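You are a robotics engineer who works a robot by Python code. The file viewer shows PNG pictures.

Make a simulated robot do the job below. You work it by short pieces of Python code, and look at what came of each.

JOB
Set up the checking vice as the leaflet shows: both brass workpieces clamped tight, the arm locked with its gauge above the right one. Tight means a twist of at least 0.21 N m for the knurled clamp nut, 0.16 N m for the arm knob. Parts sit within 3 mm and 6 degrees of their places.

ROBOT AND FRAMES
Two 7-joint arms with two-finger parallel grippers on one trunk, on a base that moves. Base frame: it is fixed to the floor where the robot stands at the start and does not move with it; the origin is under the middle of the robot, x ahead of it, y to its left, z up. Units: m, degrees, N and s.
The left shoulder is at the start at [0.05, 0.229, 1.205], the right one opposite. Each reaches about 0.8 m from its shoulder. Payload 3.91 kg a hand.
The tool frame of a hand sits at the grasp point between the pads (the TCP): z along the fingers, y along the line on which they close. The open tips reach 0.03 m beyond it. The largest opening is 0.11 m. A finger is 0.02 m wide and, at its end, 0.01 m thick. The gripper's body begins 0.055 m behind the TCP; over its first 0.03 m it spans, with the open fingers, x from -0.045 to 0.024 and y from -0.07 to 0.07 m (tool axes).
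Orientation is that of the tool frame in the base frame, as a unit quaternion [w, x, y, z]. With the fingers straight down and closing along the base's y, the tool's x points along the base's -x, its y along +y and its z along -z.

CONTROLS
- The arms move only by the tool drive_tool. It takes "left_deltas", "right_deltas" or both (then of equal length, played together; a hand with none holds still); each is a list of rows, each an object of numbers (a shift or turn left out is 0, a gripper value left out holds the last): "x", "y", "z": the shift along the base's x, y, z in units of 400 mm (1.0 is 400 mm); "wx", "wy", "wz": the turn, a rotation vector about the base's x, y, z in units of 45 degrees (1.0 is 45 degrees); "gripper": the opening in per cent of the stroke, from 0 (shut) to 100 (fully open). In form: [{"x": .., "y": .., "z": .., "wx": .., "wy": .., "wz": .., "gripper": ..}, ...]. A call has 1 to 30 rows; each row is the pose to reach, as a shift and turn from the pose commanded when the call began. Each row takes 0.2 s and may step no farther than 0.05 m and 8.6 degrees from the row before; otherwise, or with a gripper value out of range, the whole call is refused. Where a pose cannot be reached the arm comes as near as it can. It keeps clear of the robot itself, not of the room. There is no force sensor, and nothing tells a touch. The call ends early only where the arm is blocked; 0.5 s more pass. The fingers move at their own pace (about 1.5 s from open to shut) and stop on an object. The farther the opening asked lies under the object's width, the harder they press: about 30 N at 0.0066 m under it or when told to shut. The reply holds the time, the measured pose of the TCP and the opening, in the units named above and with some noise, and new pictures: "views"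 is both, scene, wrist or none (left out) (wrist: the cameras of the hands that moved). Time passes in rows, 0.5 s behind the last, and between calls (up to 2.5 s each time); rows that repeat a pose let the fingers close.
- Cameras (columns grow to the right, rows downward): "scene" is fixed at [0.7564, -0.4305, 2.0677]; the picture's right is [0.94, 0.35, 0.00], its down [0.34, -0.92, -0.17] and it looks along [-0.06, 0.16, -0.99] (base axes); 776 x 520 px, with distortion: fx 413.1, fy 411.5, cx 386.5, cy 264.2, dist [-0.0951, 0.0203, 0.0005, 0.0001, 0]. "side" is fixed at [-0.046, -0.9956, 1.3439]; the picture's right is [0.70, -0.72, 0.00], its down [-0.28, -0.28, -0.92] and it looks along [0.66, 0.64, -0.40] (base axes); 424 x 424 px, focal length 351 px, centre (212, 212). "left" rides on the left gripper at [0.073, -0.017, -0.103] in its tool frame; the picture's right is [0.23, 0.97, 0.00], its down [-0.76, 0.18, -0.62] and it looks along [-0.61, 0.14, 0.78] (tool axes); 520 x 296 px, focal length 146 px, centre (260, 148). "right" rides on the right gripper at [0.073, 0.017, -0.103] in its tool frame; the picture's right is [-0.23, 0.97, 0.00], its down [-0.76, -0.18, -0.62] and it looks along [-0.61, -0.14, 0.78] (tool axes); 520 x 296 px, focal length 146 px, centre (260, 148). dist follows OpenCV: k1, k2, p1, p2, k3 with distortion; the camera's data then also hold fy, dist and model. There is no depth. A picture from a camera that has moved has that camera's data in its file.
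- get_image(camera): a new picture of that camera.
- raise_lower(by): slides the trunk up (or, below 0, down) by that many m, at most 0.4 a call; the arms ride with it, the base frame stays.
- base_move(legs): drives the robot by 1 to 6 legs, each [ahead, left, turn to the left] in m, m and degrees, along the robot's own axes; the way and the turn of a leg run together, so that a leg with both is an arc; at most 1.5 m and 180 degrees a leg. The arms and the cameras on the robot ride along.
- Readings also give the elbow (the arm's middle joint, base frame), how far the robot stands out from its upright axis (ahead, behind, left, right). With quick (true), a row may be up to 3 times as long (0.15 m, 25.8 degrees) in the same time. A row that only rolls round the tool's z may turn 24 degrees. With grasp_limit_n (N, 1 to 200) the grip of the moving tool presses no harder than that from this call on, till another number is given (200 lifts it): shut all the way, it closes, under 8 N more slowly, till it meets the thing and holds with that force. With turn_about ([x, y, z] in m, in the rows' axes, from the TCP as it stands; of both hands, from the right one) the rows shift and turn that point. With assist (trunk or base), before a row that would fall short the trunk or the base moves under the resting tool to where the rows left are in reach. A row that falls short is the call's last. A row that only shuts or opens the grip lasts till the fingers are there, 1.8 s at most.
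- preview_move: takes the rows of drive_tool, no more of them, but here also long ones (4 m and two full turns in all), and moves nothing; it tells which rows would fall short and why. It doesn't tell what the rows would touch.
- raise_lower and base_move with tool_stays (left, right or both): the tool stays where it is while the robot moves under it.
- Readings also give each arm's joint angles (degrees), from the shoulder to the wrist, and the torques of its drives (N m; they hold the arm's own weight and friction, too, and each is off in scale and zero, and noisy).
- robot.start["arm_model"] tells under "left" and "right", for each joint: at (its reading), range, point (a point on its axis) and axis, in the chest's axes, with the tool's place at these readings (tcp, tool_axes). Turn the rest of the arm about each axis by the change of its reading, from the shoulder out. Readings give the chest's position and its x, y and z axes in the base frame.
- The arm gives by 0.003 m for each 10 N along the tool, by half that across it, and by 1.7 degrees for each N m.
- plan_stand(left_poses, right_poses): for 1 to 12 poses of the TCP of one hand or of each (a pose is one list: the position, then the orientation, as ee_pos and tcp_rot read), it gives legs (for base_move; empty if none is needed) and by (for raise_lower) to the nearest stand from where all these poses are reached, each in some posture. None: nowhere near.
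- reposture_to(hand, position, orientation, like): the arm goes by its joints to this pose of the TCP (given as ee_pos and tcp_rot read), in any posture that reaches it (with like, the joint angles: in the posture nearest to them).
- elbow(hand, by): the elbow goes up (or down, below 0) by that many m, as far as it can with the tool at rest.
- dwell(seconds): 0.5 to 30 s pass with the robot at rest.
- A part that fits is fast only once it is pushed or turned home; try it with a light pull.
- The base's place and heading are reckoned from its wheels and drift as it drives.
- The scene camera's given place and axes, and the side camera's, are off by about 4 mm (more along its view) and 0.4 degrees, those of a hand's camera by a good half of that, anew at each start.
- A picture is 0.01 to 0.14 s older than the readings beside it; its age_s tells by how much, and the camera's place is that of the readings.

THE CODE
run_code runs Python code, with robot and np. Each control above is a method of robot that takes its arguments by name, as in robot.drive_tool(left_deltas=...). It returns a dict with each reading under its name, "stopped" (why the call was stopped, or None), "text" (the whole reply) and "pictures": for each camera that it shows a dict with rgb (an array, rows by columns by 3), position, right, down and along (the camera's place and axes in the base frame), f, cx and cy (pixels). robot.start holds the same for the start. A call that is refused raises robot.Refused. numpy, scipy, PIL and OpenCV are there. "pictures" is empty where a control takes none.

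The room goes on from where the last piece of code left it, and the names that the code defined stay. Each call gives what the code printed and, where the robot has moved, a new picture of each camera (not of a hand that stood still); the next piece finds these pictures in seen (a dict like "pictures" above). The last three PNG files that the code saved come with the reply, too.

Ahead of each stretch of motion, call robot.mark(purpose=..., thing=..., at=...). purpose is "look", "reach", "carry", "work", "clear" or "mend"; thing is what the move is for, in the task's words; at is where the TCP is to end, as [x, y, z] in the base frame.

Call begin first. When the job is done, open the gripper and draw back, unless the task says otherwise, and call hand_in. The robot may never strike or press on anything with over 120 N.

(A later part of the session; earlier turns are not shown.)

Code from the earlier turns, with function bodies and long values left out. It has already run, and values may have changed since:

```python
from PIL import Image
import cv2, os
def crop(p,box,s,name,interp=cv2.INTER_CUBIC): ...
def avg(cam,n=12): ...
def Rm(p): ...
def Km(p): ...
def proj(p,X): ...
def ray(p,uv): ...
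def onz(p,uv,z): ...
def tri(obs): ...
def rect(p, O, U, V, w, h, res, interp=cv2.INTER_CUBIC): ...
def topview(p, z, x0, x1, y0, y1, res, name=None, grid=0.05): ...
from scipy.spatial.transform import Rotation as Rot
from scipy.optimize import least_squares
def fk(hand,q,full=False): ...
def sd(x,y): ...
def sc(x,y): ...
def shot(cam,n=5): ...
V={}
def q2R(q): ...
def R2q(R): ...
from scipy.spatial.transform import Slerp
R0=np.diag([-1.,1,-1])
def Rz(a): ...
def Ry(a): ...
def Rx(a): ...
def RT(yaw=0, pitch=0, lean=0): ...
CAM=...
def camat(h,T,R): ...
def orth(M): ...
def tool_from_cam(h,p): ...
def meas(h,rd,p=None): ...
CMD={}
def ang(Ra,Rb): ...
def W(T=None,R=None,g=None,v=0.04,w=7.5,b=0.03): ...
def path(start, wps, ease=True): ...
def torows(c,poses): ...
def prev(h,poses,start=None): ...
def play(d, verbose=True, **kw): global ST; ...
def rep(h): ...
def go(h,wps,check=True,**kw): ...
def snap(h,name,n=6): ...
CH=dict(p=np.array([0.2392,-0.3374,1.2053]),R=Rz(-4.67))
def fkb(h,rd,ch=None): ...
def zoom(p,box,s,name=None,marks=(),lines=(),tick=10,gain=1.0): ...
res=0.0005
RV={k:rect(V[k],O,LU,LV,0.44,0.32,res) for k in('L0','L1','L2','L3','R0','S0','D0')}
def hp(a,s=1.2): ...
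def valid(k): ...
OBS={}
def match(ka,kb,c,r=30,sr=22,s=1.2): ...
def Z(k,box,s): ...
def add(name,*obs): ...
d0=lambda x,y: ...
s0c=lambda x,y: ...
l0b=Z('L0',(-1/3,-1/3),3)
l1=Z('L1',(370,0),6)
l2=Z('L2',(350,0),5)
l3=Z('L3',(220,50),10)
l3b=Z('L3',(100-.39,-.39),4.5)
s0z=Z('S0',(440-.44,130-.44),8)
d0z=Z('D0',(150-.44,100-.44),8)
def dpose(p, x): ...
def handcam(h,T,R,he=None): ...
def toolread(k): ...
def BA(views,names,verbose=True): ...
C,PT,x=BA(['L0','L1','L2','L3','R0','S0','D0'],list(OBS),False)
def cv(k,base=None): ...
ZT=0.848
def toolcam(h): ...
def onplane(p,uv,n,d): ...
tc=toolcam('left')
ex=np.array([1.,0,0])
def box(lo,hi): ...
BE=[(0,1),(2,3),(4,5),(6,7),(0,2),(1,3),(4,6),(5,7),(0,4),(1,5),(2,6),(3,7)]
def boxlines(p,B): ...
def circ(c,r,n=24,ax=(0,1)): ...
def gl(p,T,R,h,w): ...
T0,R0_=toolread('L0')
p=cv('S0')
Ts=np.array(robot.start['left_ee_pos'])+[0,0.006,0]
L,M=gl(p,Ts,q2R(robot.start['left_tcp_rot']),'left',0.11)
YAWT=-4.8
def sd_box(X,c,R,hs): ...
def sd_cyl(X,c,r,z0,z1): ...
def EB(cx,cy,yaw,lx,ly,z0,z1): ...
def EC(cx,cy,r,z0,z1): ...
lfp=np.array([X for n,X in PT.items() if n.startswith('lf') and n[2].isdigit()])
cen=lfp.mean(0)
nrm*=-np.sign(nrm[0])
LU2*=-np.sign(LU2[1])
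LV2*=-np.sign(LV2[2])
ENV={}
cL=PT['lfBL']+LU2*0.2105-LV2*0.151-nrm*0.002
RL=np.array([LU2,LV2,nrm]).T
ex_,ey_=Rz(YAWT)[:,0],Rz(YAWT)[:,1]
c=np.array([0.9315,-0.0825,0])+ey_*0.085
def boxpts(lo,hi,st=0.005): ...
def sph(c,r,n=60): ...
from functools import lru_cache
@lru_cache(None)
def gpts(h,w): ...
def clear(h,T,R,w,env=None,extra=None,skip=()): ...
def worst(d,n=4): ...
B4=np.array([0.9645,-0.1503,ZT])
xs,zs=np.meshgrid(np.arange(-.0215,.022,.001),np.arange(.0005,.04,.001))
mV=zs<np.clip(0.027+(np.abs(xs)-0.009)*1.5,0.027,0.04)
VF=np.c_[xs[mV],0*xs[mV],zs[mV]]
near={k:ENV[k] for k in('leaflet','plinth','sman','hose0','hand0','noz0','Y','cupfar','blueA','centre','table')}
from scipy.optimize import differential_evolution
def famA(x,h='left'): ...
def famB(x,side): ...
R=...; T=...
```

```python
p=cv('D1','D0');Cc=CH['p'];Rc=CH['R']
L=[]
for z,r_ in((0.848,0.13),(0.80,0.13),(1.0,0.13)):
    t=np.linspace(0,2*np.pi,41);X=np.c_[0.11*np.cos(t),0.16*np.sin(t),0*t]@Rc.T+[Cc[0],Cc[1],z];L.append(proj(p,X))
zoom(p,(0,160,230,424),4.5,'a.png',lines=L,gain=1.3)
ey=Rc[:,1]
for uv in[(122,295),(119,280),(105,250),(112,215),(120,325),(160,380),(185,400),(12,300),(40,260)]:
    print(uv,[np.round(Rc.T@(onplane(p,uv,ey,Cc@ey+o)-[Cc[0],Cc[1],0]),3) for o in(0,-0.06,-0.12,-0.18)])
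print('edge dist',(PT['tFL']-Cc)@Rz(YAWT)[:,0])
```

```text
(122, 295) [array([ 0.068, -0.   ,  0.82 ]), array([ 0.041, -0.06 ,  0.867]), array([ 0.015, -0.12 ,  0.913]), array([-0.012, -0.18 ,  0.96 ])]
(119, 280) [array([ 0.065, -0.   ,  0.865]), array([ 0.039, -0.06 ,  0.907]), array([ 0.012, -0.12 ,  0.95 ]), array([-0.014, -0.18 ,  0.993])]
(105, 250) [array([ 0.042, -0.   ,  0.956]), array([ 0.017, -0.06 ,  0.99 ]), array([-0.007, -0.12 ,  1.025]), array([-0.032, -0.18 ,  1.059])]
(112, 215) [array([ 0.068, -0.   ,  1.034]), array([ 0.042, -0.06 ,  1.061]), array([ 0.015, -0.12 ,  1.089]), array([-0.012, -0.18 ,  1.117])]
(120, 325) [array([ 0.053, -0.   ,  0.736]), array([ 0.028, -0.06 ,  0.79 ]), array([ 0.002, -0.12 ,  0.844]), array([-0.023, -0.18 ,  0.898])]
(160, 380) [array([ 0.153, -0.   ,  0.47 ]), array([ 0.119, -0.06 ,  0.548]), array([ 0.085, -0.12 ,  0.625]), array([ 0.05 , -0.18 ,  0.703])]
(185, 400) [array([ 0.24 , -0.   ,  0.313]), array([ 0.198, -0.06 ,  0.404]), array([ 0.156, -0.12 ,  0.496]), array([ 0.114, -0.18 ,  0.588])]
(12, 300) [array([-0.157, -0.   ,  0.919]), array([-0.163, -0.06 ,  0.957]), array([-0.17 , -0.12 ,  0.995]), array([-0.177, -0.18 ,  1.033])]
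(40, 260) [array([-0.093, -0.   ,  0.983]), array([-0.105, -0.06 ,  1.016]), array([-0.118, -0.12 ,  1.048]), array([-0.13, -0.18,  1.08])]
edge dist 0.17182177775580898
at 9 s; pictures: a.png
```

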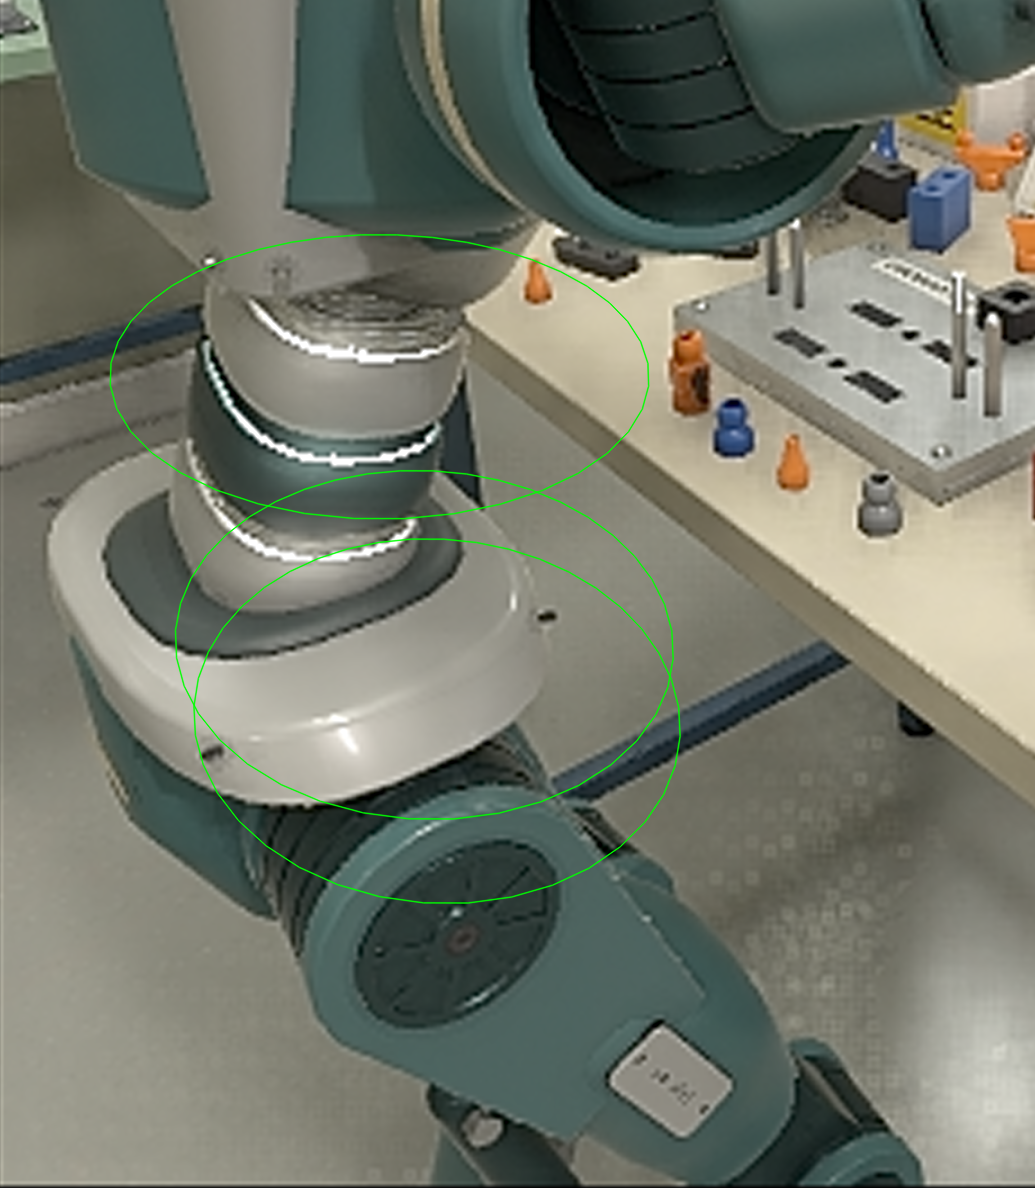

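```python
robot.mark(purpose="reach",thing="red V-block (far one)",at=[0.965,-0.150,0.90])
r=robot.base_move(legs=[[0.07,0.004,-6.0]],tool_stays='left');ST=r
print(r['text'])
q=snap('left','L4');
```

```text
clock: 12.8
left_ee_pos: [0.8544, -0.1567, 0.9866]
left_tcp_rot: [0.194, 0.038, 0.98, -0.008]
left_grip_width: 0.0354
left_joint angles: [96.4, 53.5, -106.0, 102.1, -107.6, 65.8, -122.0]
left_joint torques: [12.14, -1.49, 6.38, 0.45, -0.34, -0.26, 0.0]
left_elbow: [0.6029, 0.0864, 1.2217]
right_ee_pos: [0.6108, -0.6034, 1.2292]
right_tcp_rot: [0.0, 0.076, 0.997, 0.0]
right_grip_width: 0.1099
right_joint angles: [110.3, 50.6, -72.0, 111.6, -63.4, 115.2, -110.8]
right_joint torques: [10.4, -1.88, 6.05, -2.01, -0.05, 0.1, -0.08]
right_elbow: [0.4604, -0.8272, 1.284]
trunk travel left (down, up): [-0.425, 0.078]
robot x, y, heading: [0.2908, -0.3419, -8.9]
stands out: [0.555, 0.295, 0.535, 0.524]
chest position: [0.2879, -0.3389, 1.2047]
chest axes: [[0.9885, -0.1509, 0.0], [0.1509, 0.9885, 0.0], [0.0, 0.0, 1.0]]
stopped in leg 1: the robot was blocked (the scanner: something stands in the base's way); the commanded pose is now the measured one
at 13 s; pictures: scene, right, side
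```

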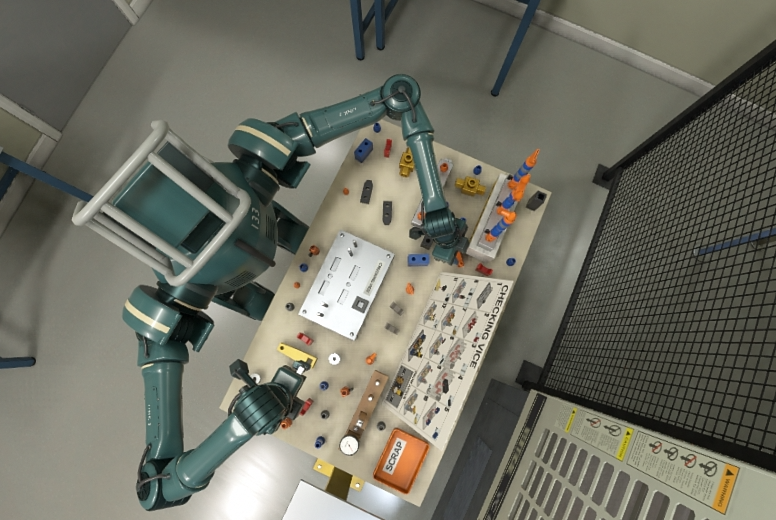

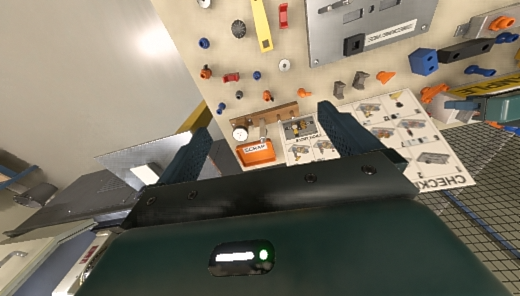

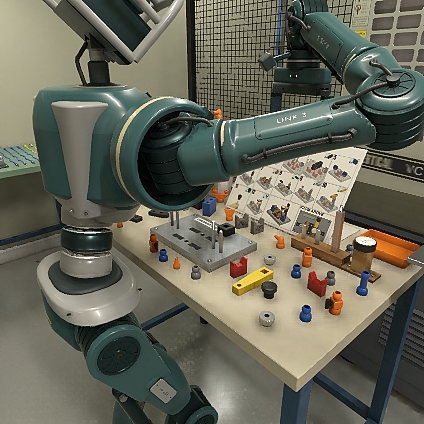

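```python
snap('right','R1');
O2=PT['lfBL']-LV2*0.31-LU2*0.005
def leafmatch(k,p,refs=('L3','L2','L1')):
    A={r_:rect(cv(r_),O2,LU2,LV2,0.43,0.32,res) for r_ in refs};B=rect(p,O2,LU2,LV2,0.43,0.32,res)
    RV['_b']=B;vb=valid('_b');Xs=[];uv=[]
    for r_ in refs: RV['_'+r_]=A[r_]
    va={r_:valid('_'+r_) for r_ in refs}
    for i in range(15):
        u=0.0125+0.0798*(i%5);v=0.0305+0.087*(i//5)
        for du,dv in((0.008,0.012),(0.066,0.012),(0.04,0.053)):
            x,y=int((u+du+0.005)/res),int((v+dv+0.008)/res)
            if x<31 or not vb[y-30:y+31,x-30:x+31].all(): continue
            for r_ in refs:
                if va[r_][y-30:y+31,x-30:x+31].all():
                    m=match('_'+r_,'_b',(x,y),s=2)
                    if m and m[1]>0.7: Xs.append(O2+LU2*x*res+LV2*y*res);uv.append(proj(p,O2+LU2*m[0][0]*res+LV2*m[0][1]*res))
                    break
    return np.array(Xs),np.array(uv)
def withcam(k,c): q=dict(V[k]);q.update(c);return q
def pnp(p,X,uv,sp=0.003,sr=0.003,sg=0.3):
    p0={a:b for a,b in p.items() if a in('position','right','down','along','f','cx','cy')}
    f=lambda x:np.r_[((proj(dpose(p0,x),X)-uv)/sg).ravel(),x[:3]/sp,x[3:]/sr]
    s=least_squares(f,np.zeros(6),loss='soft_l1',x_scale=1e-3);return s.x,np.sqrt(np.mean((s.fun[:-6]*sg)**2)),np.sqrt(np.diag(np.linalg.inv(s.jac.T@s.jac)))
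for k,h in(('L4','left'),('R1','right')):
    p=withcam(k,handcam(h,*toolread(k)));X,uv=leafmatch(k,p);x_,rms,sdv=pnp(p,X,uv);print(k,len(X),x_*1e3,rms,sdv*1e3)
for h in CMD: CMD[h]=[np.array(ST[h+'_ee_pos']),q2R(ST[h+'_tcp_rot']),CMD[h][2]]
for p_ in(0,2,4,6):
    Tg,Rg=famB([-1.2,-10,p_,0.001,0.022],1)
    ps=path(CMD['left'],[W([0.85,-0.158,1.11],RT(-60,8)),W([0.955,-0.150,1.125],Rg),W(Tg+[0,0,0.2]),W(Tg)])
    print(p_,Tg,worst(clear('left',Tg,Rg,0.058,near)),prev('left',ps))
```

```text
L4 12 [ 0.0836  1.0768  0.3274  0.868  -0.4369 -0.055 ] 0.0762978608592421 [0.5519 0.3935 0.5951 2.0021 2.0091 1.9873]
R1 15 [-2.5167 -1.4837  0.6498 -2.2137 -3.0581  0.7356] 0.16734171843724227 [1.5732 1.5332 1.6362 2.5152 3.5407 2.1766]
0 [ 0.9644 -0.1499  0.9   ] [('hose0', np.float64(6.9)), ('sman', np.float64(9.5)), ('cupfar', np.float64(9.6)), ('plinth', np.float64(10.4))] left hand would fall short: row 6, 7, 8, 9, 10, 11, 12, 13, 14, 15, 16, 17, 18, 19, 20, 21 (row 6: joint 7 at its end (1 is at the shoulder); short by 0.004 m and 2.0 degrees; another posture of the arm reaches the last pose; with assist the robot looks for a place from which the rows are in reach)
2 [ 0.9634 -0.1496  0.9   ] [('hose0', np.float64(3.0)), ('sman', np.float64(8.9)), ('cupfar', np.float64(9.7)), ('plinth', np.float64(10.2))] left hand would fall short: row 6, 7, 8, 9, 10, 11, 12, 13, 14, 15, 16, 17, 18, 19, 20, 21 (row 6: joint 7 at its end (1 is at the shoulder); short by 0.004 m and 2.0 degrees; another posture of the arm reaches the last pose; with assist the robot looks for a place from which the rows are in reach)
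4 [ 0.9624 -0.1494  0.8999] [('hose0', np.float64(-0.3)), ('sman', np.float64(8.4)), ('cupfar', np.float64(9.7)), ('plinth', np.float64(10.0))] left hand would fall short: row 6, 7, 8, 9, 10, 11, 12, 13, 14, 15, 16, 17, 18, 19, 20, 21 (row 6: joint 7 at its end (1 is at the shoulder); short by 0.004 m and 2.0 degrees; another posture of the arm reaches the last pose; with assist the robot looks for a place from which the rows are in reach)
6 [ 0.9614 -0.1491  0.8998] [('hose0', np.float64(-4.0)), ('sman', np.float64(7.9)), ('plinth', np.float64(9.8)), ('cupfar', np.float64(9.9))] left hand would fall short: row 6, 7, 8, 9, 10, 11, 12, 13, 14, 15, 16, 17, 18, 19, 20, 21 (row 6: joint 7 at its end (1 is at the shoulder); short by 0.004 m and 2.0 degrees; another posture of the arm reaches the last pose; with assist the robot looks for a place from which the rows are in reach)
at 13 s; pictures: scene, side
```

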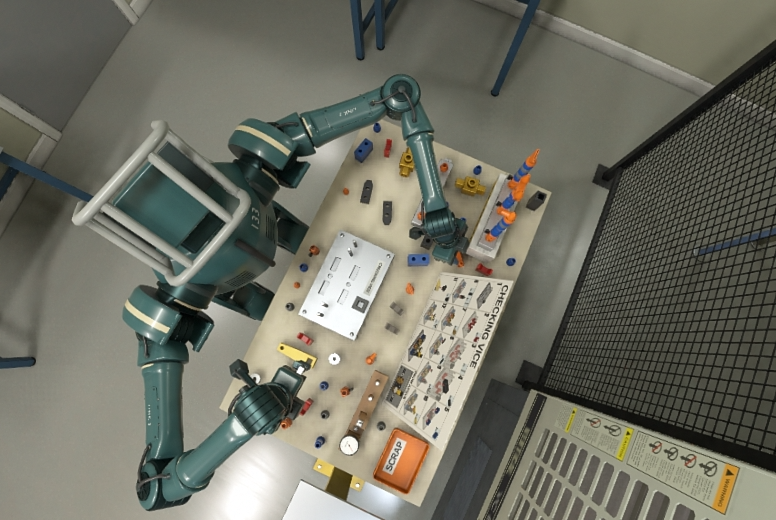

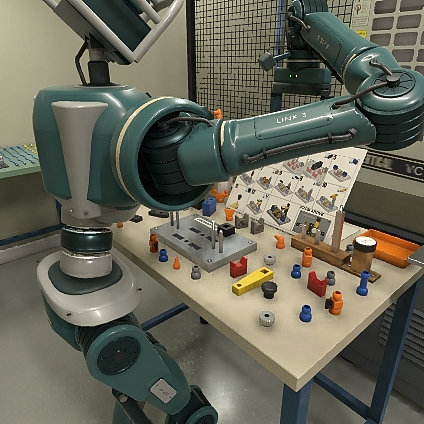

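```python
def pathclear(h,ps,env=None,extra=None,skip=(),start=None):
    out={};a=start or CMD[h]
    for i,(T,R,g) in enumerate(ps):
        sl=Slerp([0,1],Rot.from_matrix(np.array([a[1],R])));n=int(max(np.linalg.norm(T-a[0])/0.006,ang(a[1],R)/3))+1
        for t in np.linspace(0,1,n+1)[1:]:
            d=clear(h,a[0]*(1-t)+T*t,sl(t).as_matrix(),(a[2]*(1-t)+g*t)*0.0011,env,extra,skip)
            for k,v in d.items():
                if k not in out or v<out[k][0]: out[k]=(v,i)
        a=(T,R,g)
    return [(k,float(round(v[0]*1e3,1)),v[1]) for k,v in sorted(out.items(),key=lambda kv:kv[1][0])[:5]]
def worst(d,n=4): return [(k,float(round(v*1e3,1))) for k,v in sorted(d.items(),key=lambda kv:kv[1])[:n]]
for ln in(-3,-1,1):
  for dy in(-10,-12,-14,-17):
    Tg,Rg=famB([ln,dy,0,0.0,0.022],1);print(ln,dy,worst(clear('left',Tg,Rg,0.058,near)))
Tg,Rg=famB([-1,-13,0,0.0,0.022],1);Ttop=Tg+[-0.004,-0.003,0.205]
wp=[W([0.835,-0.165,1.06],RT(70,6),g=42,w=8.2),W([0.835,-0.172,1.112],RT(165,0),g=53,w=8.2),W([0.885,-0.163,1.118],RT(232,0),w=8.2),W(Ttop,Rg,v=0.025,w=8.2)]
ps=path(CMD['left'],wp);print(len(ps),pathclear('left',ps),prev('left',ps))
ps2=path([Ttop,Rg,53],[W(Tg+[0,0,0.15]),W(Tg)]);print(pathclear('left',ps2,start=[Ttop,Rg,53]),prev('left',ps[::2]+ps2))
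```

```text
-3 -10 [('hose0', 4.2), ('leaflet', 4.6), ('cupfar', 9.5), ('plinth', 11.7)]
-3 -12 [('leaflet', 4.8), ('hose0', 6.8), ('cupfar', 9.6), ('plinth', 10.4)]
-3 -14 [('leaflet', 5.5), ('plinth', 9.1), ('hose0', 9.3), ('sman', 9.8)]
-3 -17 [('leaflet', 5.4), ('plinth', 7.3), ('sman', 7.3), ('cupfar', 9.8)]
-1 -10 [('hose0', 6.8), ('cupfar', 9.5), ('sman', 10.2), ('leaflet', 11.2)]
-1 -12 [('sman', 8.5), ('hose0', 9.4), ('cupfar', 9.6), ('plinth', 9.8)]
-1 -14 [('sman', 6.8), ('plinth', 8.4), ('cupfar', 9.8), ('leaflet', 11.3)]
-1 -17 [('sman', 4.4), ('plinth', 6.3), ('cupfar', 9.8), ('leaflet', 12.0)]
1 -10 [('sman', 7.2), ('cupfar', 9.5), ('hose0', 9.6), ('plinth', 9.8)]
1 -12 [('sman', 5.5), ('plinth', 8.4), ('cupfar', 9.6), ('hose0', 12.2)]
1 -14 [('sman', 3.9), ('plinth', 7.0), ('cupfar', 9.8), ('hose0', 13.7)]
1 -17 [('sman', 1.5), ('plinth', 4.9), ('cupfar', 9.8), ('hose0', 10.9)]
34 [('hose0', 22.6, 33), ('noz0', 25.4, 32), ('leaflet', 26.1, 32), ('plinth', 40.8, 0), ('noz1', 41.1, 33)] left hand would fall short: row 21, 22, 23, 24, 25, 26, 27, 28, 29, 30 (row 21: joint 7 at its end (1 is at the shoulder); short by 0.002 m and 133.0 degrees; another posture of the arm reaches the last pose; with assist the robot looks for a place from which the rows are in reach)
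[('leaflet', 6.4, 4), ('sman', 7.7, 6), ('hose0', 9.0, 1), ('plinth', 9.1, 5), ('cupfar', 9.7, 6)] left hand would fall short: row 13, 14, 15, 16, 17, 18, 19, 20, 21, 22, 23, 24 (row 13: joint 7 at its end (1 is at the shoulder); short by 0.004 m and 126.0 degrees; another posture of the arm reaches the last pose; with assist the robot looks for a place from which the rows are in reach)
at 13 s; pictures: scene, side
```

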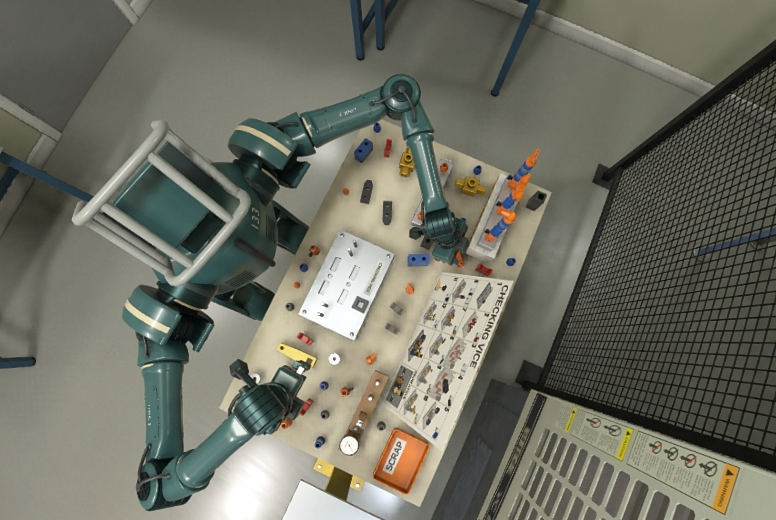

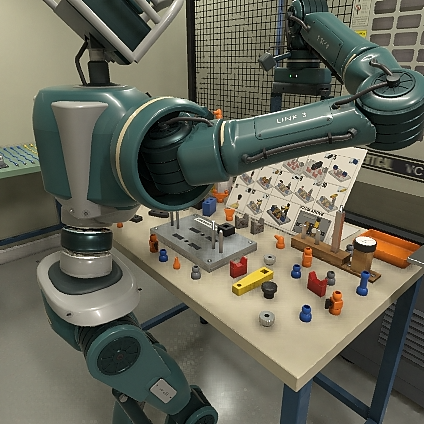

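```python
def torows(c,poses):
    rows=[];last=np.zeros(3)
    for T,R,g in poses:
        d=(T-c[0])/0.4;w=np.degrees(Rot.from_matrix(R@c[1].T).as_rotvec());n=np.linalg.norm(w)
        if n>1e-6: w=min([w+k*360*w/n for k in(-1,0,1)],key=lambda u:np.linalg.norm(u-last))
        last=w;w=w/45
        rows.append(dict(x=float(d[0]),y=float(d[1]),z=float(d[2]),wx=float(w[0]),wy=float(w[1]),wz=float(w[2]),gripper=float(np.clip(g,0,100))))
    return rows
Tg,Rg=famB([-1,-12,0,0.0,0.022],1);Ttop=Tg+[-0.002,0.0,0.205]
wp=[W([0.835,-0.165,1.06],RT(70,6),g=42,w=8.2),W([0.835,-0.172,1.112],RT(165,0),g=53,w=8.2),W([0.885,-0.163,1.118],RT(232,0),w=8.2),W(Ttop,Rg,v=0.025,w=8.2)]
ps=path(CMD['left'],wp);print(len(ps),pathclear('left',ps),prev('left',ps))
ps2=path([Ttop,Rg,53],[W(Tg+[0,0,0.15]),W(Tg)]);print(pathclear('left',ps2,start=[Ttop,Rg,53]),prev('left',ps[::2]+ps2))
```

```text
34 [('hose0', 20.0, 33), ('noz0', 23.7, 33), ('leaflet', 28.0, 32), ('noz1', 39.1, 33), ('plinth', 40.8, 0)] every row is in reach
[('leaflet', 6.5, 4), ('sman', 8.5, 6), ('hose0', 8.7, 1), ('cupfar', 9.6, 6), ('plinth', 9.8, 5)] every row is in reach
at 13 s; pictures: scene, side
```

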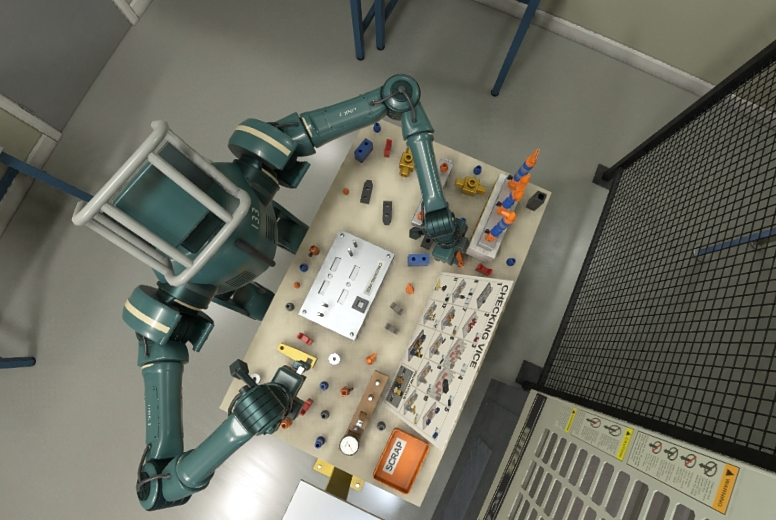

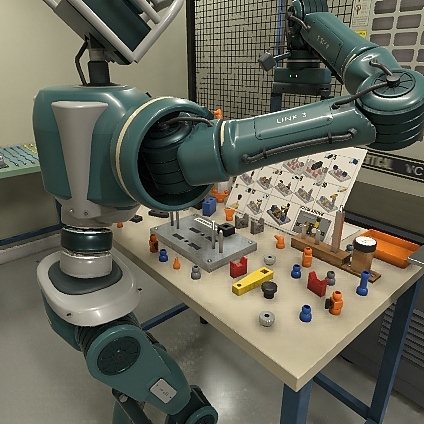

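```python
wp=[W([0.835,-0.165,1.06],RT(70,6),g=42,w=11),W([0.835,-0.172,1.112],RT(165,0),g=53,w=11),W([0.885,-0.163,1.120],RT(235,0),w=10),W(Ttop,Rg,v=0.02,w=7)]
ps=path(CMD['left'],wp);print(len(ps),pathclear('left',ps))
play({'left':ps},quick=True)
q=snap('left','L5');s=snap('scene','S5')
p=withcam('L5',handcam('left',*toolread('L5')))
def vblock(c,yaw):
    pr=np.array([[-.022,0],[.022,0],[.022,.04],[.018,.04],[.009,.027],[-.009,.027],[-.018,.04],[-.022,.04],[-.022,0]])
    R=Rz(yaw) if np.isscalar(yaw) else yaw
    F=[np.c_[pr[:,0],np.full(len(pr),y),pr[:,1]]@R.T+c for y in(-.008,.008)]
    return F+[np.array([a,b]) for a,b in zip(*F)]
L=[proj(p,X) for X in vblock(B4,YAWT)]
zoom(p,(140,0,400,180),5,'a.png',lines=L,gain=1.3)
zoom(cv('S5','S0'),(420,150,560,290),7,'b.png',gain=1.3);
```

```text
28 [('hose0', 20.0, 27), ('noz0', 23.7, 27), ('leaflet', 28.6, 25), ('noz1', 39.1, 27), ('plinth', 41.2, 0)]
left t 19.1 pos [ 0.964  -0.1488  1.108 ] err mm [1.7 2.  3. ] rot err [ 0.14 -0.04 -0.03] grip 0.0579
   q [102.5, 20.0, -103.5, 30.3, -77.3, 95.6, 91.3] tau [16.55, -2.02, 2.95, -0.71, 0.0, 0.0, -0.05] elbow [0.6719, -0.0787, 1.2674] chest [0.2878, -0.3394, 1.2044]
at 19 s; pictures: scene, left, side, a.png, b.png
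```

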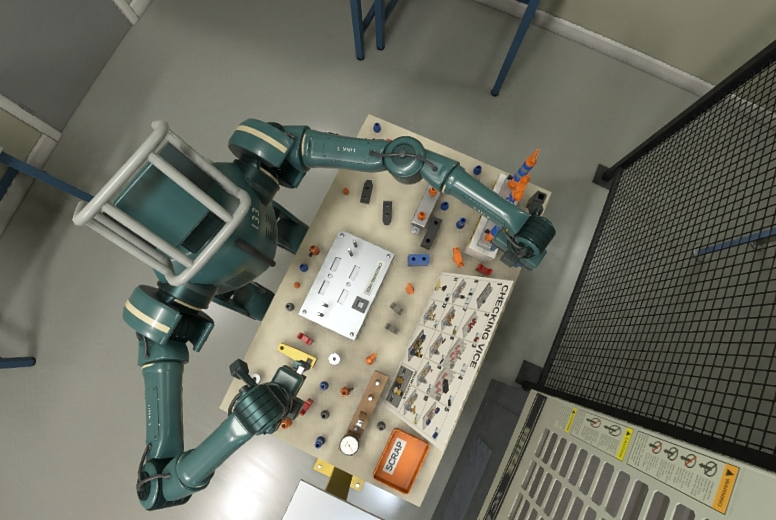

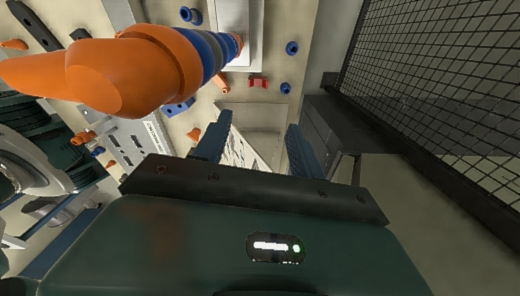

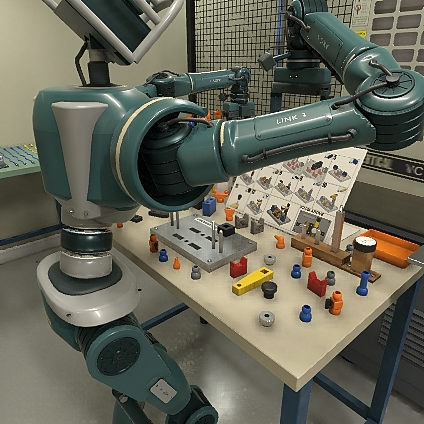

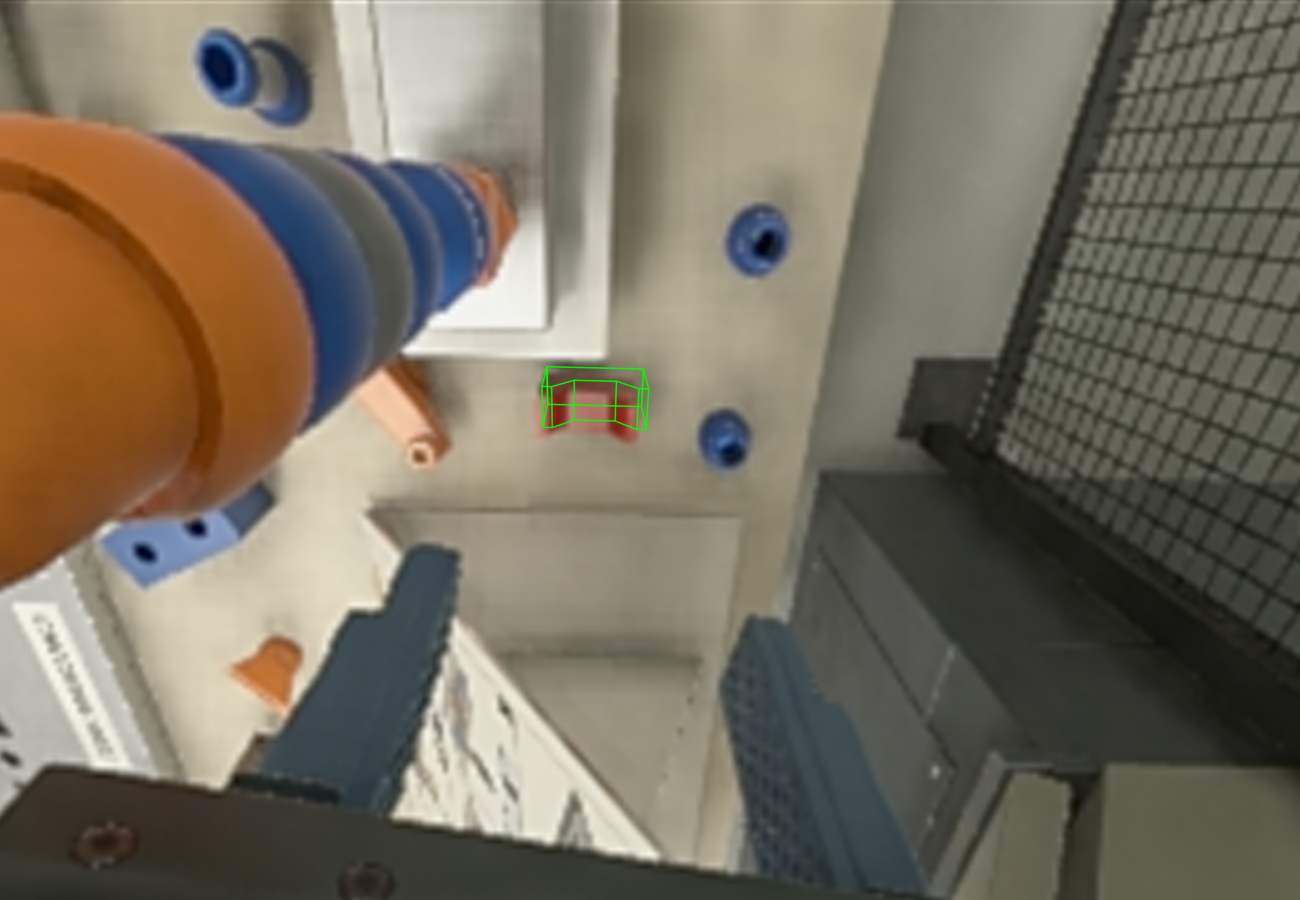

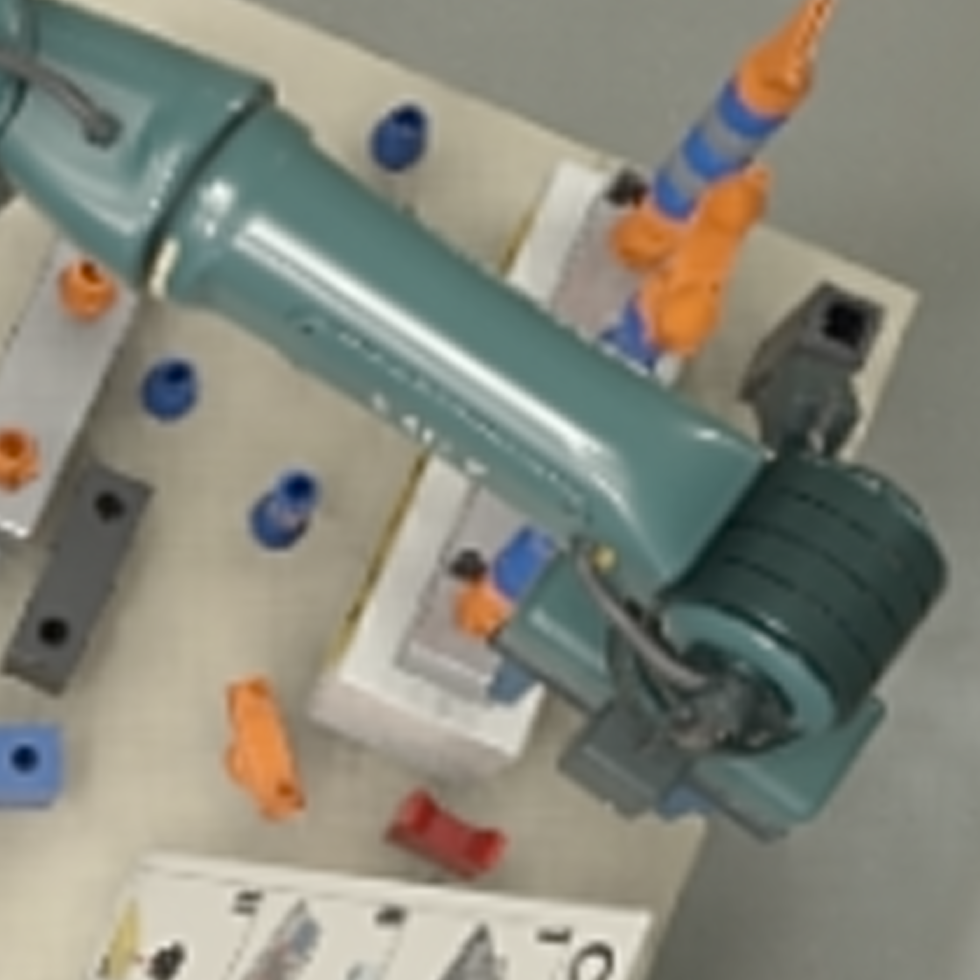

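```python
l5=Z('L5',(140,0),5)
T,R=toolread('L5');Tc,Rc=tool_from_cam('left',V['L5']);print('read',T,'cam',Tc,'cmd',CMD['left'][0])
pts={'plBR':l5(607,358),'mBRt':l5(549,329),'Y2':l5(421,455),'lfBL':l5(368,511),'blueA1':l5(146,552),'blueA2':l5(196,526),'bl1':l5(222,66)}
X=np.array([PT[n] for n in pts]);uv=np.array([v[1] for v in pts.values()])
print(np.round(uv-proj(p,X),1))
for n,o in pts.items(): add(n,o)
CH1=dict(p=np.array([0.2880,-0.3392,1.2045]),R=Rz(-8.7))
C,PT,x=BA(['L0','L1','L2','L3','L5','R0','S0','D0'],list(OBS))
p=cv('L5')
zoom(p,(238,64,280,96),24,'a.png',lines=[proj(p,X) for X in vblock(B4,YAWT)],gain=1.3)
zoom(cv('L3'),(245,98,275,140),24,'b.png',lines=[proj(cv('L3'),X) for X in vblock(B4,YAWT)],gain=1.3)
for n in pts: print(n,PT[n])
```

```text
read [ 0.964  -0.1488  1.108 ] cam [ 0.9622 -0.1498  1.1087] cmd [ 0.9623 -0.1508  1.105 ]
[[ 1.3  2.1]
 [ 1.8  1. ]
 [ 1.3  0.8]
 [ 1.8  1.1]
 [ 0.6  1.1]
 [-0.1  1.2]
 [ 2.4  1.1]]
HE left [ 1.0999 -0.6139 -0.5824  3.662   0.0929 -2.7094] sd [1.1723 0.9533 1.5735 2.0062 2.3843 2.2341]
HE right [-2.2146 -1.6956  1.487   3.7412 -0.3951  0.4255] sd [1.6265 1.5974 1.6543 2.8149 2.9527 2.6004]
L0 [-0.3  0.4  0.1 -0.7 -0.8  0.4] rms 0.17 []
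L1 [-0.1  0.2  0.7 -0.6 -0.4 -0.2] rms 0.08 []
L2 [ 0.2  0.1 -0.8  1.4  0.3  0.4] rms 0.13 []
L3 [ 0.  -0.5  0.5 -0.5  0.4 -0.5] rms 0.1 []
L5 [-0.1  0.2 -0.4  0.4 -0.1  0.6] rms 0.26 []
R0 [ 0.3 -0.3 -0.2 -0.5  0.1 -0. ] rms 0.24 []
S0 [  1.5  -2.    2.7   6.    3.4 -11. ] rms 0.19 []
D0 [-2.4  2.1  2.3  0.2  2.3 -6. ] rms 0.26 [('plFR', array([2. , 1.3]))]
plBR [ 0.9684 -0.1238  0.9286]
mBRt [ 0.9516 -0.1094  0.9633]
Y2 [ 0.8884 -0.1622  0.8958]
lfBL [ 0.8441 -0.1984  0.8531]
blueA1 [ 0.7539 -0.1972  0.8954]
blueA2 [ 0.7819 -0.1871  0.8947]
bl1 [ 0.8529 -0.0391  0.9043]
at 19 s; pictures: a.png, b.png
```

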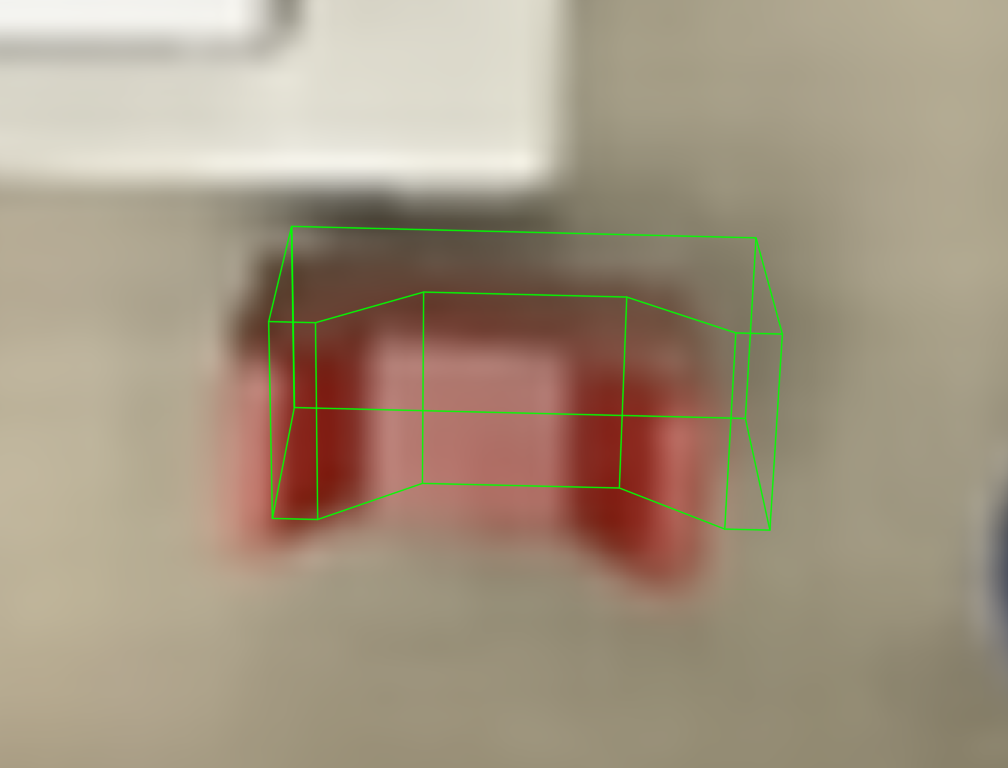

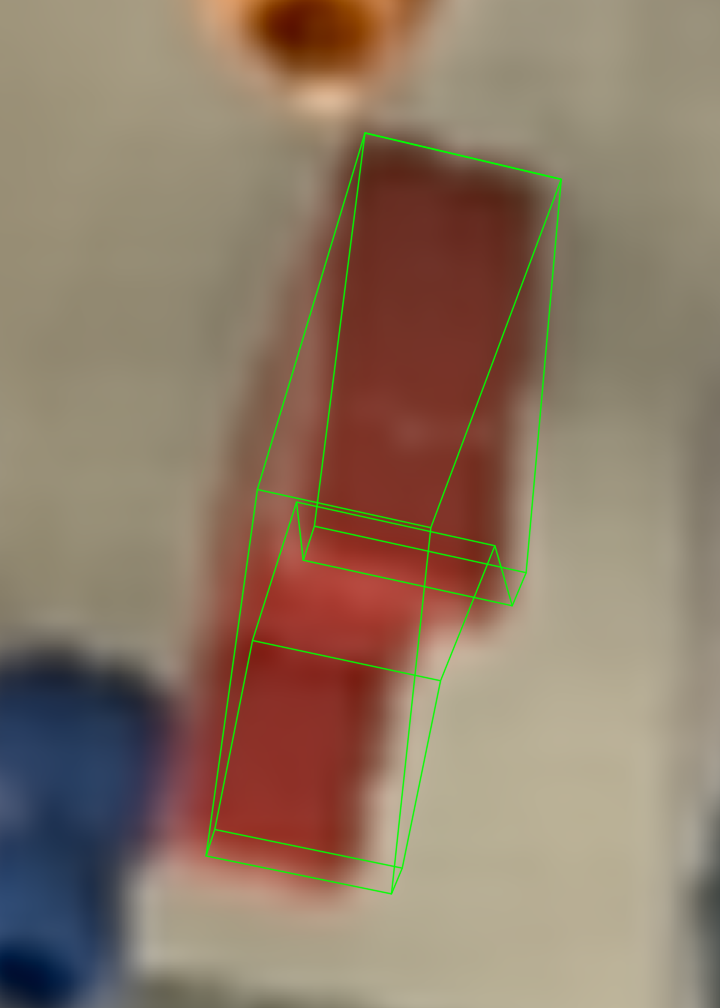

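```python
from scipy.ndimage import map_coordinates, gaussian_filter1d
I3=np.eye(3)
def planes(poly,z0,z1,R=I3,c=np.zeros(3)):
    poly=np.asarray(poly,float);e=np.roll(poly,-1,0)-poly;n=np.c_[e[:,1],-e[:,0]];n/=np.linalg.norm(n,axis=1,keepdims=True)
    if ((poly-poly.mean(0))*n).sum()<0: n=-n
    N=np.r_[np.c_[n,np.zeros(len(n))],[[0,0,1],[0,0,-1]]];d=np.r_[(n*poly).sum(1),z1,-z0]
    N=N@R.T;return N,d+N@c
def rectp(lx,ly,cx=0,cy=0): return np.array([[-1,-1],[1,-1],[1,1],[-1,1]])*[lx/2,ly/2]+[cx,cy]
def ngon(r,cx=0,cy=0,n=20,ph=0): t=np.arange(n)*2*np.pi/n+ph;return np.c_[cx+r*np.cos(t),cy+r*np.sin(t)]
class Obj:
    def __init__(s,c=(0,0,0),R=I3):
        s.c=np.array(c,float);s.R=Rz(R) if np.isscalar(R) else R;s.sol=[];s.seg=[];s.cir=[];s.sil=[]
    def w(s,X): return np.asarray(X,float)@s.R.T+s.c
    def line(s,a,b,tag=''): s.seg.append((s.w(a),s.w(b),tag))
    def loop(s,poly,z,F=I3,tag=''):
        X=np.c_[poly,np.full(len(poly),z)]@F.T
        for i in range(len(X)): s.line(X[i],X[(i+1)%len(X)],tag)
    def pedges(s,poly,z0,z1,F=I3,e='tbv',tag=''):
        if 't' in e: s.loop(poly,z1,F,tag+'t')
        if 'b' in e: s.loop(poly,z0,F,tag+'b')
        if 'v' in e:
            for p in poly: s.line(F@np.r_[p,z0],F@np.r_[p,z1],tag+'v')
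    def prism(s,poly,z0,z1,F=I3,e='tbv',tag=''):
        s.sol.append([planes(poly,z0,z1,s.R@F,s.c),[]]);s.pedges(poly,z0,z1,F,e,tag);return s
    def cut(s,poly,z0,z1,F=I3,e='t',tag=''):
        s.sol[-1][1].append(planes(poly,z0-1e-5,z1+1e-4,s.R@F,s.c));s.pedges(poly,z0,z1,F,e,tag);return s
    def ring(s,cx,cy,z,r,F=I3,tag=''): s.cir.append((s.w(F@[cx,cy,z]),s.R@F,r,tag))
    def cyl(s,cx,cy,r,z0,z1,F=I3,e='tbv',tag=''):
        s.sol.append([planes(ngon(r*0.995,cx,cy),z0,z1,s.R@F,s.c),[]])
        if 't' in e: s.ring(cx,cy,z1,r,F,tag+'t')
        if 'b' in e: s.ring(cx,cy,z0,r,F,tag+'b')
        if 'v' in e: s.sil.append((s.w(F@[cx,cy,z0]),s.w(F@[cx,cy,z1]),r,r,tag+'v'))
        return s
    def bore(s,cx,cy,r,z0,z1,F=I3,e='t',tag=''):
        s.sol[-1][1].append(planes(ngon(r*1.02,cx,cy),z0-1e-5,z1+1e-4,s.R@F,s.c))
        if 't' in e: s.ring(cx,cy,z1,r,F,tag+'t')
        if 'b' in e: s.ring(cx,cy,z0,r,F,tag+'b')
        return s
def interval(pl,o,D):
    N,d=pl;den=D@N.T;num=d-N@o
    with np.errstate(divide='ignore',invalid='ignore'): t=num/den
    return np.where(den<0,t,-np.inf).max(1),np.where(den>0,t,np.inf).min(1)
def cast(objs,o,D):
    best=np.full(len(D),np.inf)
    for ob in objs:
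        for pl,hs in ob.sol:
            t0,t1=interval(pl,o,D)
            if hs:
                iv=[interval(h,o,D) for h in hs]
                for _ in range(2):
                    for h0,h1 in iv: t0=np.where((h0<=t0+1e-9)&(h1>t0),h1,t0)
            best=np.where((t0<t1)&(t0>0.003)&(t0<best),t0,best)
    return best
def curves(objs,o):
    out=[]
    for ob in objs:
        for a,b,tag in ob.seg: out.append(('l',a,b,tag))
        for a,b,r0_,r1_,tag in ob.sil:
            ax=(b-a)/np.linalg.norm(b-a);v=o-a;v=v-ax*(v@ax);d=np.linalg.norm(v);v/=d;u=np.cross(ax,v);ca=min(r0_/d,0.999);sa=np.sqrt(1-ca*ca)
            for sg in(-1,1): n=v*ca+u*sa*sg;out.append(('l',a+n*r0_,b+n*r1_,tag))
        for c,R,r,tag in ob.cir: out.append(('c',c,R*r,tag))
    return out
def samp(cs,ns):
    X=[];Tn=[]
    for (k,a,b,tag),n in zip(cs,ns):
        t=(np.arange(n)+.5)/max(n,1)
        if k=='l': X.append(a+t[:,None]*(b-a));Tn.append(np.tile((b-a)/(np.linalg.norm(b-a)+1e-12),(n,1)))
        else:
            t=t*2*np.pi;X.append(a+np.outer(np.cos(t),b[:,0])+np.outer(np.sin(t),b[:,1]));Tn.append((-np.outer(np.sin(t),b[:,0])+np.outer(np.cos(t),b[:,1]))/np.linalg.norm(b[:,0]))
    return np.concatenate(X),np.concatenate(Tn)
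def counts(cs,cam,sp=1.5,use=None):
    ns=[]
    for k,a,b,tag in cs:
        if use is not None and not use(tag): ns.append(0);continue
        m=(a+b)/2 if k=='l' else a;dep=max((m-cam['position'])@cam['along'],0.03)
        if k=='l':
            da,db=(a-cam['position'])@cam['along'],(b-cam['position'])@cam['along']
            L=np.linalg.norm(proj(cam,a)-proj(cam,b)) if min(da,db)>0.01 else 150
        else: L=2*np.pi*np.linalg.norm(b[:,0])*cam['f']/dep
        ns.append(int(min(L/sp,120)))
    return ns
def visible(cam,X,occ,shape):
    D=X-cam['position'];d=np.linalg.norm(D,axis=1);D=D/d[:,None];uv=proj(cam,X)
    ok=(D@cam['along']>0.1)&(uv[:,0]>1.5)&(uv[:,1]>1.5)&(uv[:,0]<shape[1]-2.5)&(uv[:,1]<shape[0]-2.5)
    ok[ok]=cast(occ,cam['position'],D[ok])>d[ok]-0.0007
    return ok
def gripobj(T,R,w,pad=0.001):
    g=Obj(T,R);g.prism(rectp(0.048+pad*2,0.11+pad*2),-0.12,-0.055+pad,e='')
    for s in(-1,1):
        g.prism(rectp(0.02+pad*2,0.010+pad*2,0,s*(w/2+0.005)),-0.06,0.03+pad,e='');g.prism(rectp(0.02+pad*2,0.015+pad*2,0,s*(w/2+0.0075)),-0.06,0.002+pad,e='')
    return g
def search(im,uv,nv,rng):
    d=np.arange(-rng-1.5,rng+1.51,0.25);tv=np.c_[-nv[:,1],nv[:,0]];pr=0
    for o in(-0.7,0,0.7):
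        q=uv[:,None]+nv[:,None]*d[None,:,None]+tv[:,None]*o
        pr=pr+cv2.remap(im,q[...,0].astype(np.float32),q[...,1].astype(np.float32),cv2.INTER_CUBIC,borderMode=cv2.BORDER_REPLICATE)/3
    g=np.linalg.norm(gaussian_filter1d(pr,1.8,axis=1,order=1),axis=2)*4
    pk=(g[:,1:-1]>=g[:,:-2])&(g[:,1:-1]>g[:,2:])&(np.abs(d[1:-1])<=rng)
    s=np.where(pk,np.minimum(g[:,1:-1],80)**0.7*np.exp(-0.5*(d[1:-1]/(rng*0.6))**2),0);j=s.argmax(1)+1;i=np.arange(len(uv))
    den=g[i,j-1]-2*g[i,j]+g[i,j+1];off=d[j]+0.25*0.5*(g[i,j-1]-g[i,j+1])/np.where(den<0,den,-1)
    return off,np.where(s.max(1)>0,g[i,j],0)
def efit(build,x0,sig,keys,rngs=(4,3,2,1.5,1.2),gmin=7,use=None,sp=1.5,verbose=True,names=None,spx=0.5):
    # build(x,k)->(cam,objs,occluders)
    x0=np.array(x0,float);sig=np.array(sig,float);z=np.zeros(len(x0));fr=np.where(sig>0)[0];info={}
    def full(zz): x=x0.copy();x[fr]+=zz*sig[fr];return x
    z=np.zeros(len(fr))
    for rng in rngs:
        x=full(z);D={}
        for k in keys:
            cam,objs,occ=build(x,k);im=V[k]['rgbf'];cs=curves(objs,cam['position']);ns=counts(cs,cam,sp,use);X,Tn=samp(cs,ns)
            ok=visible(cam,X,list(objs)+list(occ),im.shape);uv=proj(cam,X[ok]);t=proj(cam,X[ok]+Tn[ok]*1e-4)-uv
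            if not ok.any(): continue
            t/=np.linalg.norm(t,axis=1,keepdims=True)+1e-12;nv=np.c_[t[:,1],-t[:,0]]
            off,g=search(im,uv,nv,rng);m=g>gmin;idx=np.where(ok)[0][m]
            D[k]=(ns,idx,(uv+nv*off[:,None])[m],nv[m],np.sqrt(np.minimum(g[m],40)/40))
        def resid(zz):
            x=full(zz);r=[]
            for k,(ns,idx,tg,nv,wt) in D.items():
                cam,objs,_=build(x,k);X,_=samp(curves(objs,cam['position']),ns);r.append(((proj(cam,X[idx])-tg)*nv).sum(1))
            return np.concatenate(r)
        wt=np.concatenate([d[4] for d in D.values()]);r0_=resid(z);J=np.array([(resid(z+1e-3*e)-r0_)/1e-3 for e in np.eye(len(z))]).T;dz=np.zeros(len(z));c=max(rng*0.3,0.35)
        for it in range(8):
            r=r0_+J@dz;w_=wt**2/(1+(r/c)**2)/spx**2;H=J.T@(J*w_[:,None])+np.eye(len(z));dz=np.linalg.solve(H,-J.T@(w_*r0_)-z)
        z=z+dz
    x=full(z);sdv=np.zeros(len(x));sdv[fr]=np.sqrt(np.diag(np.linalg.inv(H)))*sig[fr];r=r0_+J@dz;i=0
    for k,d in D.items(): n=len(d[1]);info[k]=(n,float(np.round(np.median(np.abs(r[i:i+n])),2)) if n else 0);i+=n
    efit.D=D;efit.sd=sdv
    if verbose:
        print('fit',info);print('  '+', '.join('%s %.5g±%.2g'%((names[j] if names else j),x[j],sdv[j]) for j in fr))
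    return x
def overlay(k,cam,objs,occ=(),box=None,s=None,name='a.png',gain=1.3,marks=(),pad=10,maxw=1100,hidden=False):
    im=V[k]['rgbf'];cs=curves(objs,cam['position']);ns=[max(n,2) for n in counts(cs,cam,0.45)];X,_=samp(cs,ns);ok=visible(cam,X,[] if hidden else list(objs)+list(occ),im.shape);uv=proj(cam,X[ok])
    if box is None: box=(max(int(uv[:,0].min())-pad,0),max(int(uv[:,1].min())-pad,0),min(int(uv[:,0].max())+pad,im.shape[1]),min(int(uv[:,1].max())+pad,im.shape[0]))
    s=s or min(maxw/(box[2]-box[0]),maxw*0.7/(box[3]-box[1]),14)
    a=zoom(V[k],box,s,None,marks=marks,gain=gain)
    for u,v in uv: cv2.circle(a,(int((u-box[0])*s*16),int((v-box[1])*s*16)),10,(0,255,0),-1,cv2.LINE_AA,4)
    if name: Image.fromarray(a).save(name)
    return a
def hstack(ims,name):
    H=max(i.shape[0] for i in ims);Image.fromarray(np.hstack([np.pad(i,((0,H-i.shape[0]),(0,6),(0,0))) for i in ims])).save(name)
FY=np.array([[1,0,0],[0,0,-1],[0,1,0.]])  # local (x,y,z)->(x,-z,y): polygon in the x-z plane
VD=dict(L=0.042,T=0.016,H=0.044,hf=0.030,a=0.009,b=0.018)
def vobj(c,R,d=None):
    d=d or VD;L,T,H,hf,a,b=[d[k] for k in('L','T','H','hf','a','b')];o=Obj(c,R)
    o.prism(np.array([[-L/2,0],[L/2,0],[L/2,H],[-L/2,H]]),-T/2,T/2,FY,e='')
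    o.sol[-1][1].append(planes([[-a,hf],[a,hf],[b+(b-a)*.1,H+(H-hf)*.1],[-b-(b-a)*.1,H+(H-hf)*.1]],-T,T,o.R@FY,o.c))
    o.pedges(np.array([[-L/2,0],[L/2,0],[L/2,H],[b,H],[a,hf],[-a,hf],[-b,H],[-L/2,H]]),-T/2,T/2,FY);return o
def build(x,k):
    d=dict(zip(('L','T','H','hf','a','b'),x[:6]))
    os_=[vobj([x[6],x[7],x[15]],x[8],d)] if k in('L3','L5','S0') else []
    if k in('R0','S0','D0'): os_+=[vobj([x[9],x[10],x[15]],x[11],d),vobj([x[12],x[13],x[15]],x[14],d)]
    if k=='L0': os_+=[vobj([x[12],x[13],x[15]],x[14],d)]
    return C[k],os_,[]
r1=onz(C['S0'],sc(285,703),ZT+0.03);r2=onz(C['S0'],sc(289,904),ZT+0.03);print(r1,r2)
xv=efit(build,[.042,.016,.044,.03,.009,.018,0.960,-0.153,-6,r1[0],r1[1],-8,r2[0],r2[1],76,ZT],[.002]*6+[.004,.004,8]*3+[.002],['L3','L5','S0','R0','D0','L0'],rngs=(2,2,1.5,1.2,1,1),sp=1,names='L T H hf a b x4 y4 w4 x1 y1 w1 x2 y2 w2 z'.split())
hstack([overlay(k,build(xv,k)[0],build(xv,k)[1][:1],name=None,pad=5,s=12) for k in('L3','L5','R0','D0')],'a.png')
```

```text
[ 0.5393 -0.52    0.878 ] [ 0.6105 -0.6931  0.878 ]
fit {'L3': (137, 0.26), 'L5': (97, 0.21), 'S0': (234, 0.22), 'R0': (179, 0.19), 'D0': (225, 0.15), 'L0': (206, 0.12)}
  L 0.041473±0.0002, T 0.015567±0.00011, H 0.042529±0.00025, hf 0.028582±0.00029, a 0.0087152±0.00016, b 0.016942±0.00015, x4 0.95974±0.00015, y4 -0.15298±0.0001, w4 -8.6032±0.36, x1 0.53814±0.00014, y1 -0.51834±0.00015, w1 -12.739±0.63, x2 0.60898±7.3e-05, y2 -0.69558±0.00012, w2 75.704±0.25, z 0.8502±0.00021
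at 19 s; pictures: a.png
```

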